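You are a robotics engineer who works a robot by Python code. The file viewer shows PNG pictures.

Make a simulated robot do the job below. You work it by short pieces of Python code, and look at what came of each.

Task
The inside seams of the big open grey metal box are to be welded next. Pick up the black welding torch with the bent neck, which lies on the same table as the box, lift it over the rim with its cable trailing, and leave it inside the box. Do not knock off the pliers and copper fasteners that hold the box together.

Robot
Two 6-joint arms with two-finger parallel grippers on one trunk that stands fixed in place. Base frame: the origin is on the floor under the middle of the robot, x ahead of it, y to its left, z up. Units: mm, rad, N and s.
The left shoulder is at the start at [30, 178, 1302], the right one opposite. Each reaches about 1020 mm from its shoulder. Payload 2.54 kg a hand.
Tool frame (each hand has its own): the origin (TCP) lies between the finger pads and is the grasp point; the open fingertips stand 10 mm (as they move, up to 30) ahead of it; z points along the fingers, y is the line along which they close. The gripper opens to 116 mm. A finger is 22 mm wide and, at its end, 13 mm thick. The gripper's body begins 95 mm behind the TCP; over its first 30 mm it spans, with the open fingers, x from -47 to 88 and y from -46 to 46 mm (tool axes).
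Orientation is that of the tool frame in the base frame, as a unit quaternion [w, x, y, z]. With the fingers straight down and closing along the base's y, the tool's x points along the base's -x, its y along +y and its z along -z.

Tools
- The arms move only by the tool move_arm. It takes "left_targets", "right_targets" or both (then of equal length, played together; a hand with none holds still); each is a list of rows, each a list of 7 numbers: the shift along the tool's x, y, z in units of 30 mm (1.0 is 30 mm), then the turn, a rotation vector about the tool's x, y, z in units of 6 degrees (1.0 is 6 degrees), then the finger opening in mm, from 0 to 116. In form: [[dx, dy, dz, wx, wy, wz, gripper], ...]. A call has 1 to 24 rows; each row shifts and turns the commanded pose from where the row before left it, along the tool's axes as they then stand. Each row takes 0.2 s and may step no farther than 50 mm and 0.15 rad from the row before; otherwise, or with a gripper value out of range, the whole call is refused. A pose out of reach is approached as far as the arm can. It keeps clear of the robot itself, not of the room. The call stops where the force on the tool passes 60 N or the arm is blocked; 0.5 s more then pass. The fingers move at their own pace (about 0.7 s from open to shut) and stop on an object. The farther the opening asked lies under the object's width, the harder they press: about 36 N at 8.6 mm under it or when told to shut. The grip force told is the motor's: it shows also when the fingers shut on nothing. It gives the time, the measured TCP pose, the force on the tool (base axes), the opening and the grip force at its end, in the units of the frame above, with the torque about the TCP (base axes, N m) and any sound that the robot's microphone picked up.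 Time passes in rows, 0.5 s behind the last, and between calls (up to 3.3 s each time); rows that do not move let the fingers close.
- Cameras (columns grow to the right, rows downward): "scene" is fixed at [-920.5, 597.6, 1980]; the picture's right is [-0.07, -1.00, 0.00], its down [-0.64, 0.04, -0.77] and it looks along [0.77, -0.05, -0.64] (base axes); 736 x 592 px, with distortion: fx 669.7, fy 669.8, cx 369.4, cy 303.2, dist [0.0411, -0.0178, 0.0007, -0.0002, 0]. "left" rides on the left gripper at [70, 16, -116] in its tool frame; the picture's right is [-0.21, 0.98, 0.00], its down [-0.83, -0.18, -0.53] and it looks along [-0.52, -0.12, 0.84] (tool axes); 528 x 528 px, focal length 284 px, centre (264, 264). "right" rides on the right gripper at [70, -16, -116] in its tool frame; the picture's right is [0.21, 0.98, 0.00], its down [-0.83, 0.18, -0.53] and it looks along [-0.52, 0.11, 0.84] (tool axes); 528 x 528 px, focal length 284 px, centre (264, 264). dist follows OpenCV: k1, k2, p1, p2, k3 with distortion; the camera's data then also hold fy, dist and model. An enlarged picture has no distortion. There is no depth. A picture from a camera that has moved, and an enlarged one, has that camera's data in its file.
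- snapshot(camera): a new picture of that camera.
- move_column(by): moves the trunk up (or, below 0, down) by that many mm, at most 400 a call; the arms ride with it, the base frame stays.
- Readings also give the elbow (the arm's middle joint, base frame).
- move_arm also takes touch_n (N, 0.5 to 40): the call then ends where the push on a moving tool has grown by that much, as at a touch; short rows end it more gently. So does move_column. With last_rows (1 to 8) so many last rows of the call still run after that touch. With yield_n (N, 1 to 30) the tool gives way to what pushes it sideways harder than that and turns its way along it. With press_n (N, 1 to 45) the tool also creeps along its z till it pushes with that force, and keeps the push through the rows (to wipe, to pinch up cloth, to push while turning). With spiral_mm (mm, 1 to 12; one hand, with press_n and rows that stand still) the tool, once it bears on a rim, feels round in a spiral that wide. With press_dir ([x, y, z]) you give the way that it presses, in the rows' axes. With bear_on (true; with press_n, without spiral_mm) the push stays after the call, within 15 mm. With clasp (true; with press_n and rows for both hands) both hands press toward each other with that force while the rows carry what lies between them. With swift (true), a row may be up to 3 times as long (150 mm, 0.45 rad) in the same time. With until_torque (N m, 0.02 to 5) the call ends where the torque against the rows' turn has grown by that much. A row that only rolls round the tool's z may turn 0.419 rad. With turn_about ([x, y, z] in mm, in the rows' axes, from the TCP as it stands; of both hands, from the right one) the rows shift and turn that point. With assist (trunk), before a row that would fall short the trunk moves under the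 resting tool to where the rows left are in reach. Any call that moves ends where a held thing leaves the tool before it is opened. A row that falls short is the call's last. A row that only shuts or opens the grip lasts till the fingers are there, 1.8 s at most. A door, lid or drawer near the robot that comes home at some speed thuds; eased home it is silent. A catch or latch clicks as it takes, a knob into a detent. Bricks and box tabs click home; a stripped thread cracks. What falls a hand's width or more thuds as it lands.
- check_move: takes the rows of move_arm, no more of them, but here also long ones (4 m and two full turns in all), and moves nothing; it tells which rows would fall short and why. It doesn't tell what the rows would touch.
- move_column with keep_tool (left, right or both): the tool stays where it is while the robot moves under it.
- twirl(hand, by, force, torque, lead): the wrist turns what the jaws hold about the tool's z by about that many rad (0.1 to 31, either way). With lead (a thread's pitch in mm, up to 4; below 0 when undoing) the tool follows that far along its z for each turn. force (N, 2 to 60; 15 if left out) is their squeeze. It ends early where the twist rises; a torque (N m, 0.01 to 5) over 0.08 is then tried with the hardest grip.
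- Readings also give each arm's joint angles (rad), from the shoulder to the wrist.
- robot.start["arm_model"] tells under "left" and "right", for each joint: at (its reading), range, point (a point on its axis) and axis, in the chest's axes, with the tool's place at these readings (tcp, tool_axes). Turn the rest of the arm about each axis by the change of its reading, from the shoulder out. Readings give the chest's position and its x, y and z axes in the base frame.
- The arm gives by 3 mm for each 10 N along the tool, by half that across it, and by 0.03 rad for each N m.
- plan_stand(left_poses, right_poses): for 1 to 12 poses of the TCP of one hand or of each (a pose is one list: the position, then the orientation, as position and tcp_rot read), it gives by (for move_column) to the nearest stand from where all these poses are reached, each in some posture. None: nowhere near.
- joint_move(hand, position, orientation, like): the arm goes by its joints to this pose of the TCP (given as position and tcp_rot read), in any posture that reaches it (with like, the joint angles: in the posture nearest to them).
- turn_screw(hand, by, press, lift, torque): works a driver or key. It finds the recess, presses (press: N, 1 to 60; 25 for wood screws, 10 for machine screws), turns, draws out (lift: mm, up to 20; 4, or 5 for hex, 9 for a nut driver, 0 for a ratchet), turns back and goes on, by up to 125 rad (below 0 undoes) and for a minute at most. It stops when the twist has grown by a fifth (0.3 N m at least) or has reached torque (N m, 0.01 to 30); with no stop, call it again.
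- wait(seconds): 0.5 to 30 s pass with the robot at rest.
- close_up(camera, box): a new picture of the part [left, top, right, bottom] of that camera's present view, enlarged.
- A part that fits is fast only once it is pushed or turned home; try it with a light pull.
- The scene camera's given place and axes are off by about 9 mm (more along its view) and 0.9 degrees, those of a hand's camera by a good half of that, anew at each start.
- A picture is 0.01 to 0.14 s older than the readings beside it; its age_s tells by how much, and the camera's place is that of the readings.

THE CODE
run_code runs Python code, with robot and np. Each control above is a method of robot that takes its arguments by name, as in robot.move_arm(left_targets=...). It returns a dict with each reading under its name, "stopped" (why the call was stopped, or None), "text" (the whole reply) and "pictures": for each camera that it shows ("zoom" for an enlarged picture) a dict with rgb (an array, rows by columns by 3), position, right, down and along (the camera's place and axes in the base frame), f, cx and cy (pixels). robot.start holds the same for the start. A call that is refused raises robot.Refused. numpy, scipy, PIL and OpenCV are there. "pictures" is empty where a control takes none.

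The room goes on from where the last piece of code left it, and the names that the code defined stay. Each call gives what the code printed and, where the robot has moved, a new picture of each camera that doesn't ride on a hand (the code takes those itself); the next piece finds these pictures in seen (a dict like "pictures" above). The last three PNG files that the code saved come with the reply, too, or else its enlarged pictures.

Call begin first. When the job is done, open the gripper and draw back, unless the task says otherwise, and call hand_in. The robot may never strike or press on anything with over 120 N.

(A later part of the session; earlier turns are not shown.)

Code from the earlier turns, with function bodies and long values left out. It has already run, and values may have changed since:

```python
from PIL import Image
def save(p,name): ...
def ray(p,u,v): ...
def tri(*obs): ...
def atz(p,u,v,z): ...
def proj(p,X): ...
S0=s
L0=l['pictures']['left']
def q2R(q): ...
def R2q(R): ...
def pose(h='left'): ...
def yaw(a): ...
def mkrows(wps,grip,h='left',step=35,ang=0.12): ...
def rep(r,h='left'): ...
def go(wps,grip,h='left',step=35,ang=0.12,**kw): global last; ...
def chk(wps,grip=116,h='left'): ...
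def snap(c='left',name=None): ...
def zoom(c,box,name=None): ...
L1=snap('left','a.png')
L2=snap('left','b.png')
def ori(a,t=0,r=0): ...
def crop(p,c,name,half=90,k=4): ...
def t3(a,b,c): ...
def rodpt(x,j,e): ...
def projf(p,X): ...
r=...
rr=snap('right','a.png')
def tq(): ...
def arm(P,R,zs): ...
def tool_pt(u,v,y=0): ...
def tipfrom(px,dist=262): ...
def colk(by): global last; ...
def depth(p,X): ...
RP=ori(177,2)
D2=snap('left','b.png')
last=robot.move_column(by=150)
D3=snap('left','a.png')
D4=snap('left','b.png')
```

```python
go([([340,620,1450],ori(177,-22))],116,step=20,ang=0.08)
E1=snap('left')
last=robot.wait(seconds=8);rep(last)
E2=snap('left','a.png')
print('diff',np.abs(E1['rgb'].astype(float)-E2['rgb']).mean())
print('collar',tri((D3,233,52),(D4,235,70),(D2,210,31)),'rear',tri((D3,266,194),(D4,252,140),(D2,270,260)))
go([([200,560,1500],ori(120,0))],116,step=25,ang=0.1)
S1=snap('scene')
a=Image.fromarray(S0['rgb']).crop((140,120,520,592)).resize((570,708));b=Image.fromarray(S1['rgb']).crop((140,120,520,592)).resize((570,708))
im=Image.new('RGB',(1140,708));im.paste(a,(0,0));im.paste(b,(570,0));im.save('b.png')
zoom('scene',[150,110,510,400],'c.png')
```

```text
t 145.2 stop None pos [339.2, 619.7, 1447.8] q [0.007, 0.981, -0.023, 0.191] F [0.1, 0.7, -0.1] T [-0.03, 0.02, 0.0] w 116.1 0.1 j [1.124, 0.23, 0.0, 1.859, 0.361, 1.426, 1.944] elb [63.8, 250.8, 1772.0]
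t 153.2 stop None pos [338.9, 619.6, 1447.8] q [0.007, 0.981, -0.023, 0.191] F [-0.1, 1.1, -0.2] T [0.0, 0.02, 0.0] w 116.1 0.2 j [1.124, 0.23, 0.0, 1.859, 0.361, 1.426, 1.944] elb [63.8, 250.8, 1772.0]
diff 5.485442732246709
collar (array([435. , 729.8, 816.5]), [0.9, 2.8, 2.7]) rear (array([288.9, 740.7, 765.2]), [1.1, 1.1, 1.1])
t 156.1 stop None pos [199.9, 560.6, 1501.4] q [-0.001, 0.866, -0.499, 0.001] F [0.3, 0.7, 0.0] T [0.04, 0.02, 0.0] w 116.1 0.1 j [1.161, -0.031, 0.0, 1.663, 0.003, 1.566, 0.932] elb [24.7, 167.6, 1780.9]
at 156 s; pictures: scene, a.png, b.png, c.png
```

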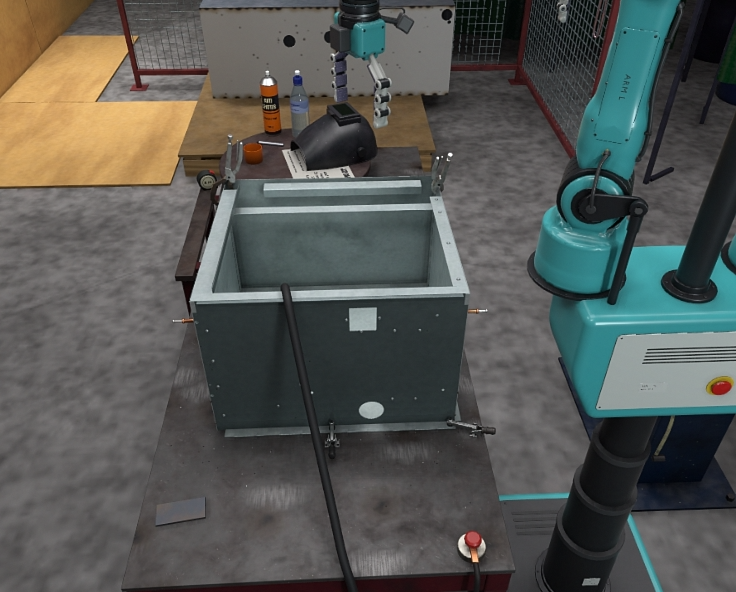

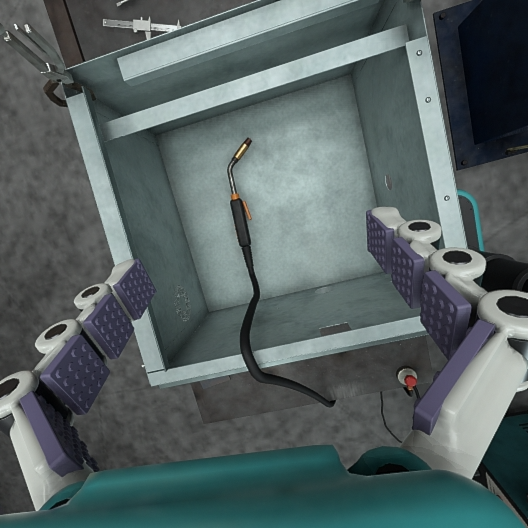

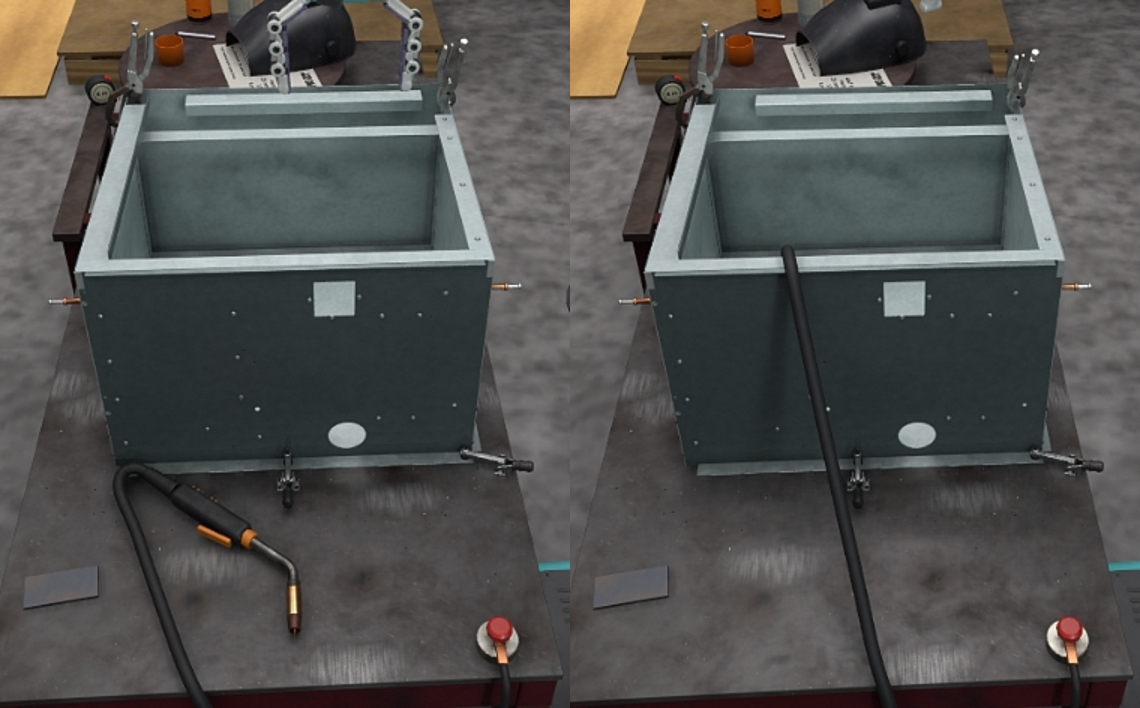

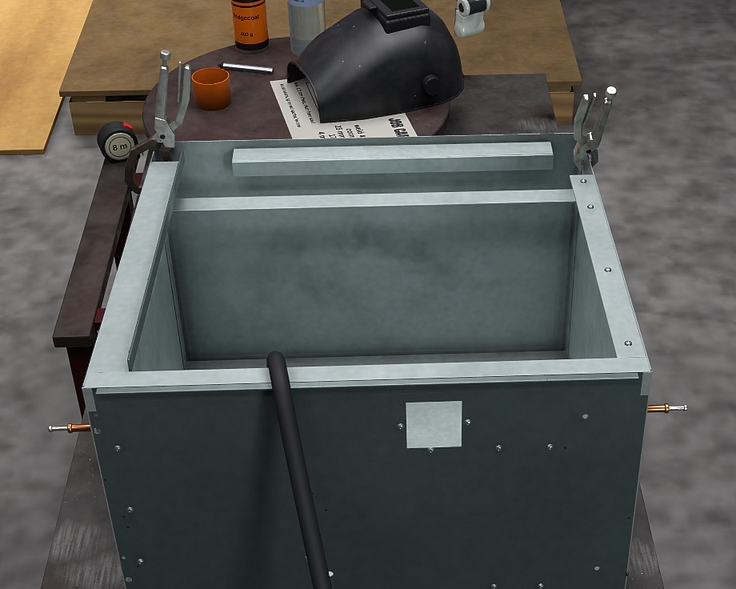

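```python
print('collar',tri((D3,233,52),(D4,235,70),(E2,235,197)),'rear',tri((D3,266,194),(D4,252,140),(E2,246,246)))
za=zoom('scene',[410,130,480,210])
last=robot.wait(seconds=10)
zb=zoom('scene',[410,130,480,210])
S1=snap('scene')
ims=[Image.fromarray(p['rgb']).crop((415,135,470,210)).resize((385,525),Image.LANCZOS) for p in (S0,S1)]
im=Image.new('RGB',(770,525));[im.paste(x,(385*i,0)) for i,x in enumerate(ims)];im.save('a.png')
im=Image.new('RGB',(800,589));im.paste(Image.fromarray(za['rgb']).crop((168,0,568,589)),(0,0));im.paste(Image.fromarray(zb['rgb']).crop((168,0,568,589)),(400,0));im.save('b.png')
rr2=snap('right')
ims=[Image.fromarray(p['rgb']) for p in (r_ for r_ in (rr,rr2))]
im=Image.new('RGB',(1056,528));[im.paste(x,(528*i,0)) for i,x in enumerate(ims)];im.save('c.png')
```

```text
collar (array([435.3, 734.3, 771.7]), [3.6, 1.5, 2.5]) rear (array([290.2, 740.9, 766.8]), [0.6, 1.6, 1.1])
at 166 s; pictures: scene, a.png, b.png, c.png
```

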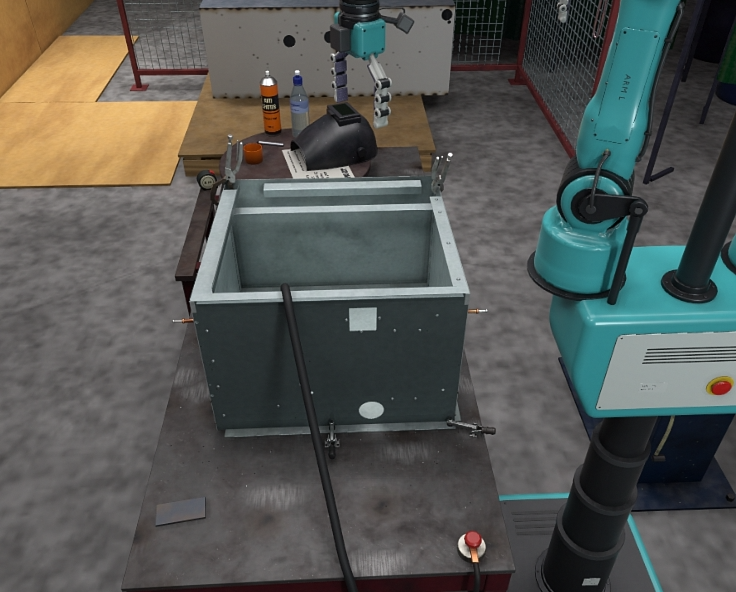

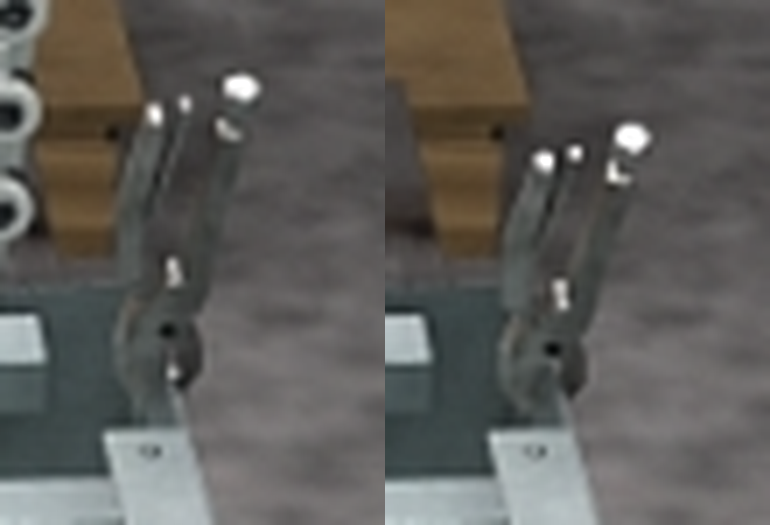

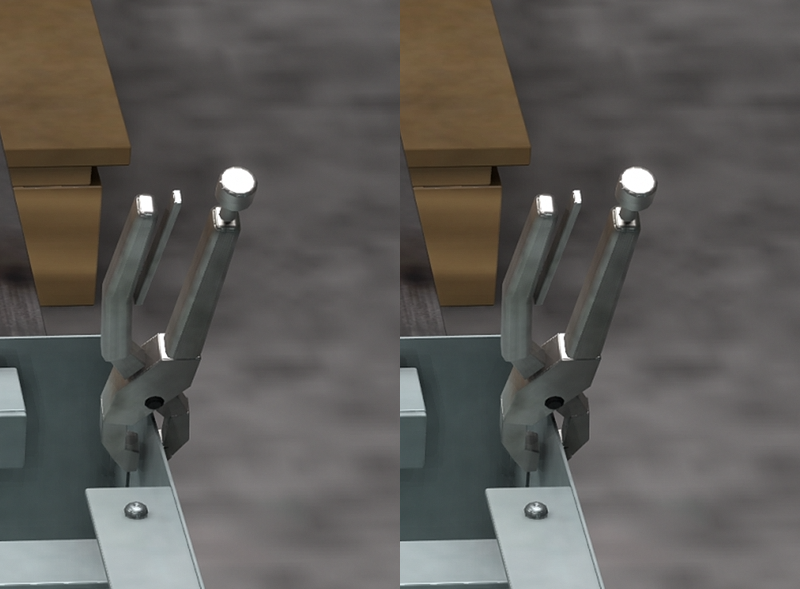

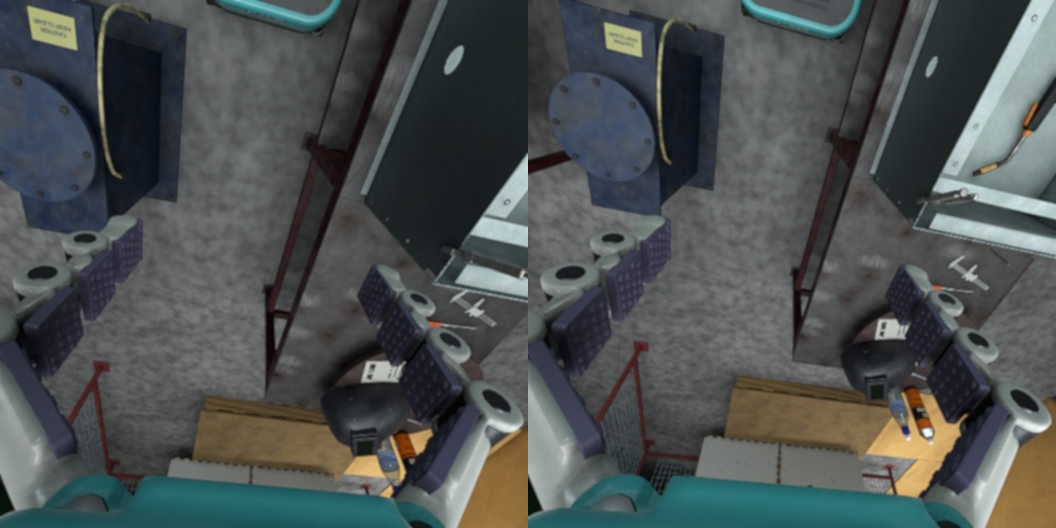

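```python
R0=r['pictures']['right'] if isinstance(r,dict) else None
k0=tri((S0,449.0,147.2),(L1,242,380),(L0,217,431),(L2,99,397)); print('knob start',k0)
Zr=zoom('right',[370,160,470,260],'a.png')
print({k:v for k,v in rr2.items() if k!='rgb'})
print('knob now',tri((S1,450,154.3),(rr2,436,194)))
R00=dict(rr2); R00['position']=np.array(rr2['position'])-[0,0,last['right_position'][2]-1423.1]
print('knob start (scene+right)',tri((S0,449,147.2),(R00,486,241)))
print('jaw',tri((S1,437.5,192.5),(rr2,394,201)))
```

```text
Traceback (most recent call last):
  File "code42", line 2, in <module>
    R0=r['pictures']['right'] if isinstance(r,dict) else None
       ~^^^^^^^^^^^^
KeyError: 'pictures'
at 166 s; pictures: none, as the robot has not moved
```

```python
Zr=zoom('right',[370,160,470,260],'a.png')
kn=tri((S1,450,154.3),(rr2,436,194));print('knob now',kn)
R00=dict(rr2); R00['position']=np.array(rr2['position'])-[0,0,last['right_position'][2]-1423.1]
k0=tri((S0,449,147.2),(R00,486,241));print('knob start',k0)
j=tri((S1,437.5,192.5),(rr2,394,201));print('jaw',j)
a=k0[0]-j[0];b=kn[0]-j[0];print('tilt',np.degrees(np.arccos(a@b/np.linalg.norm(a)/np.linalg.norm(b))),'shift',np.linalg.norm(a-b),np.linalg.norm(a),np.linalg.norm(b))
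```

```text
knob now (array([ 553.8,  310.6, 1228.8]), [17.2, 17.2])
knob start (array([ 566.1,  307.8, 1241.4]), [14.5, 14.5])
jaw (array([ 611. ,  325.5, 1090.9]), [19.0, 19.0])
tilt 5.928465227623627 shift 17.829469986514045 158.0492012001326 150.03419610208857
at 166 s; pictures: a.png
```

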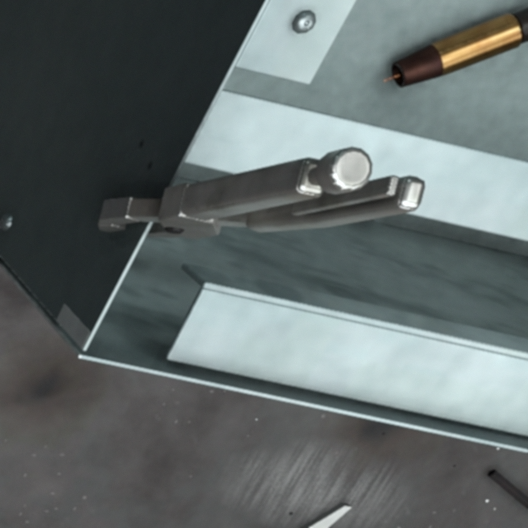

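Request:
hand_in()

```text
Handed in.
```

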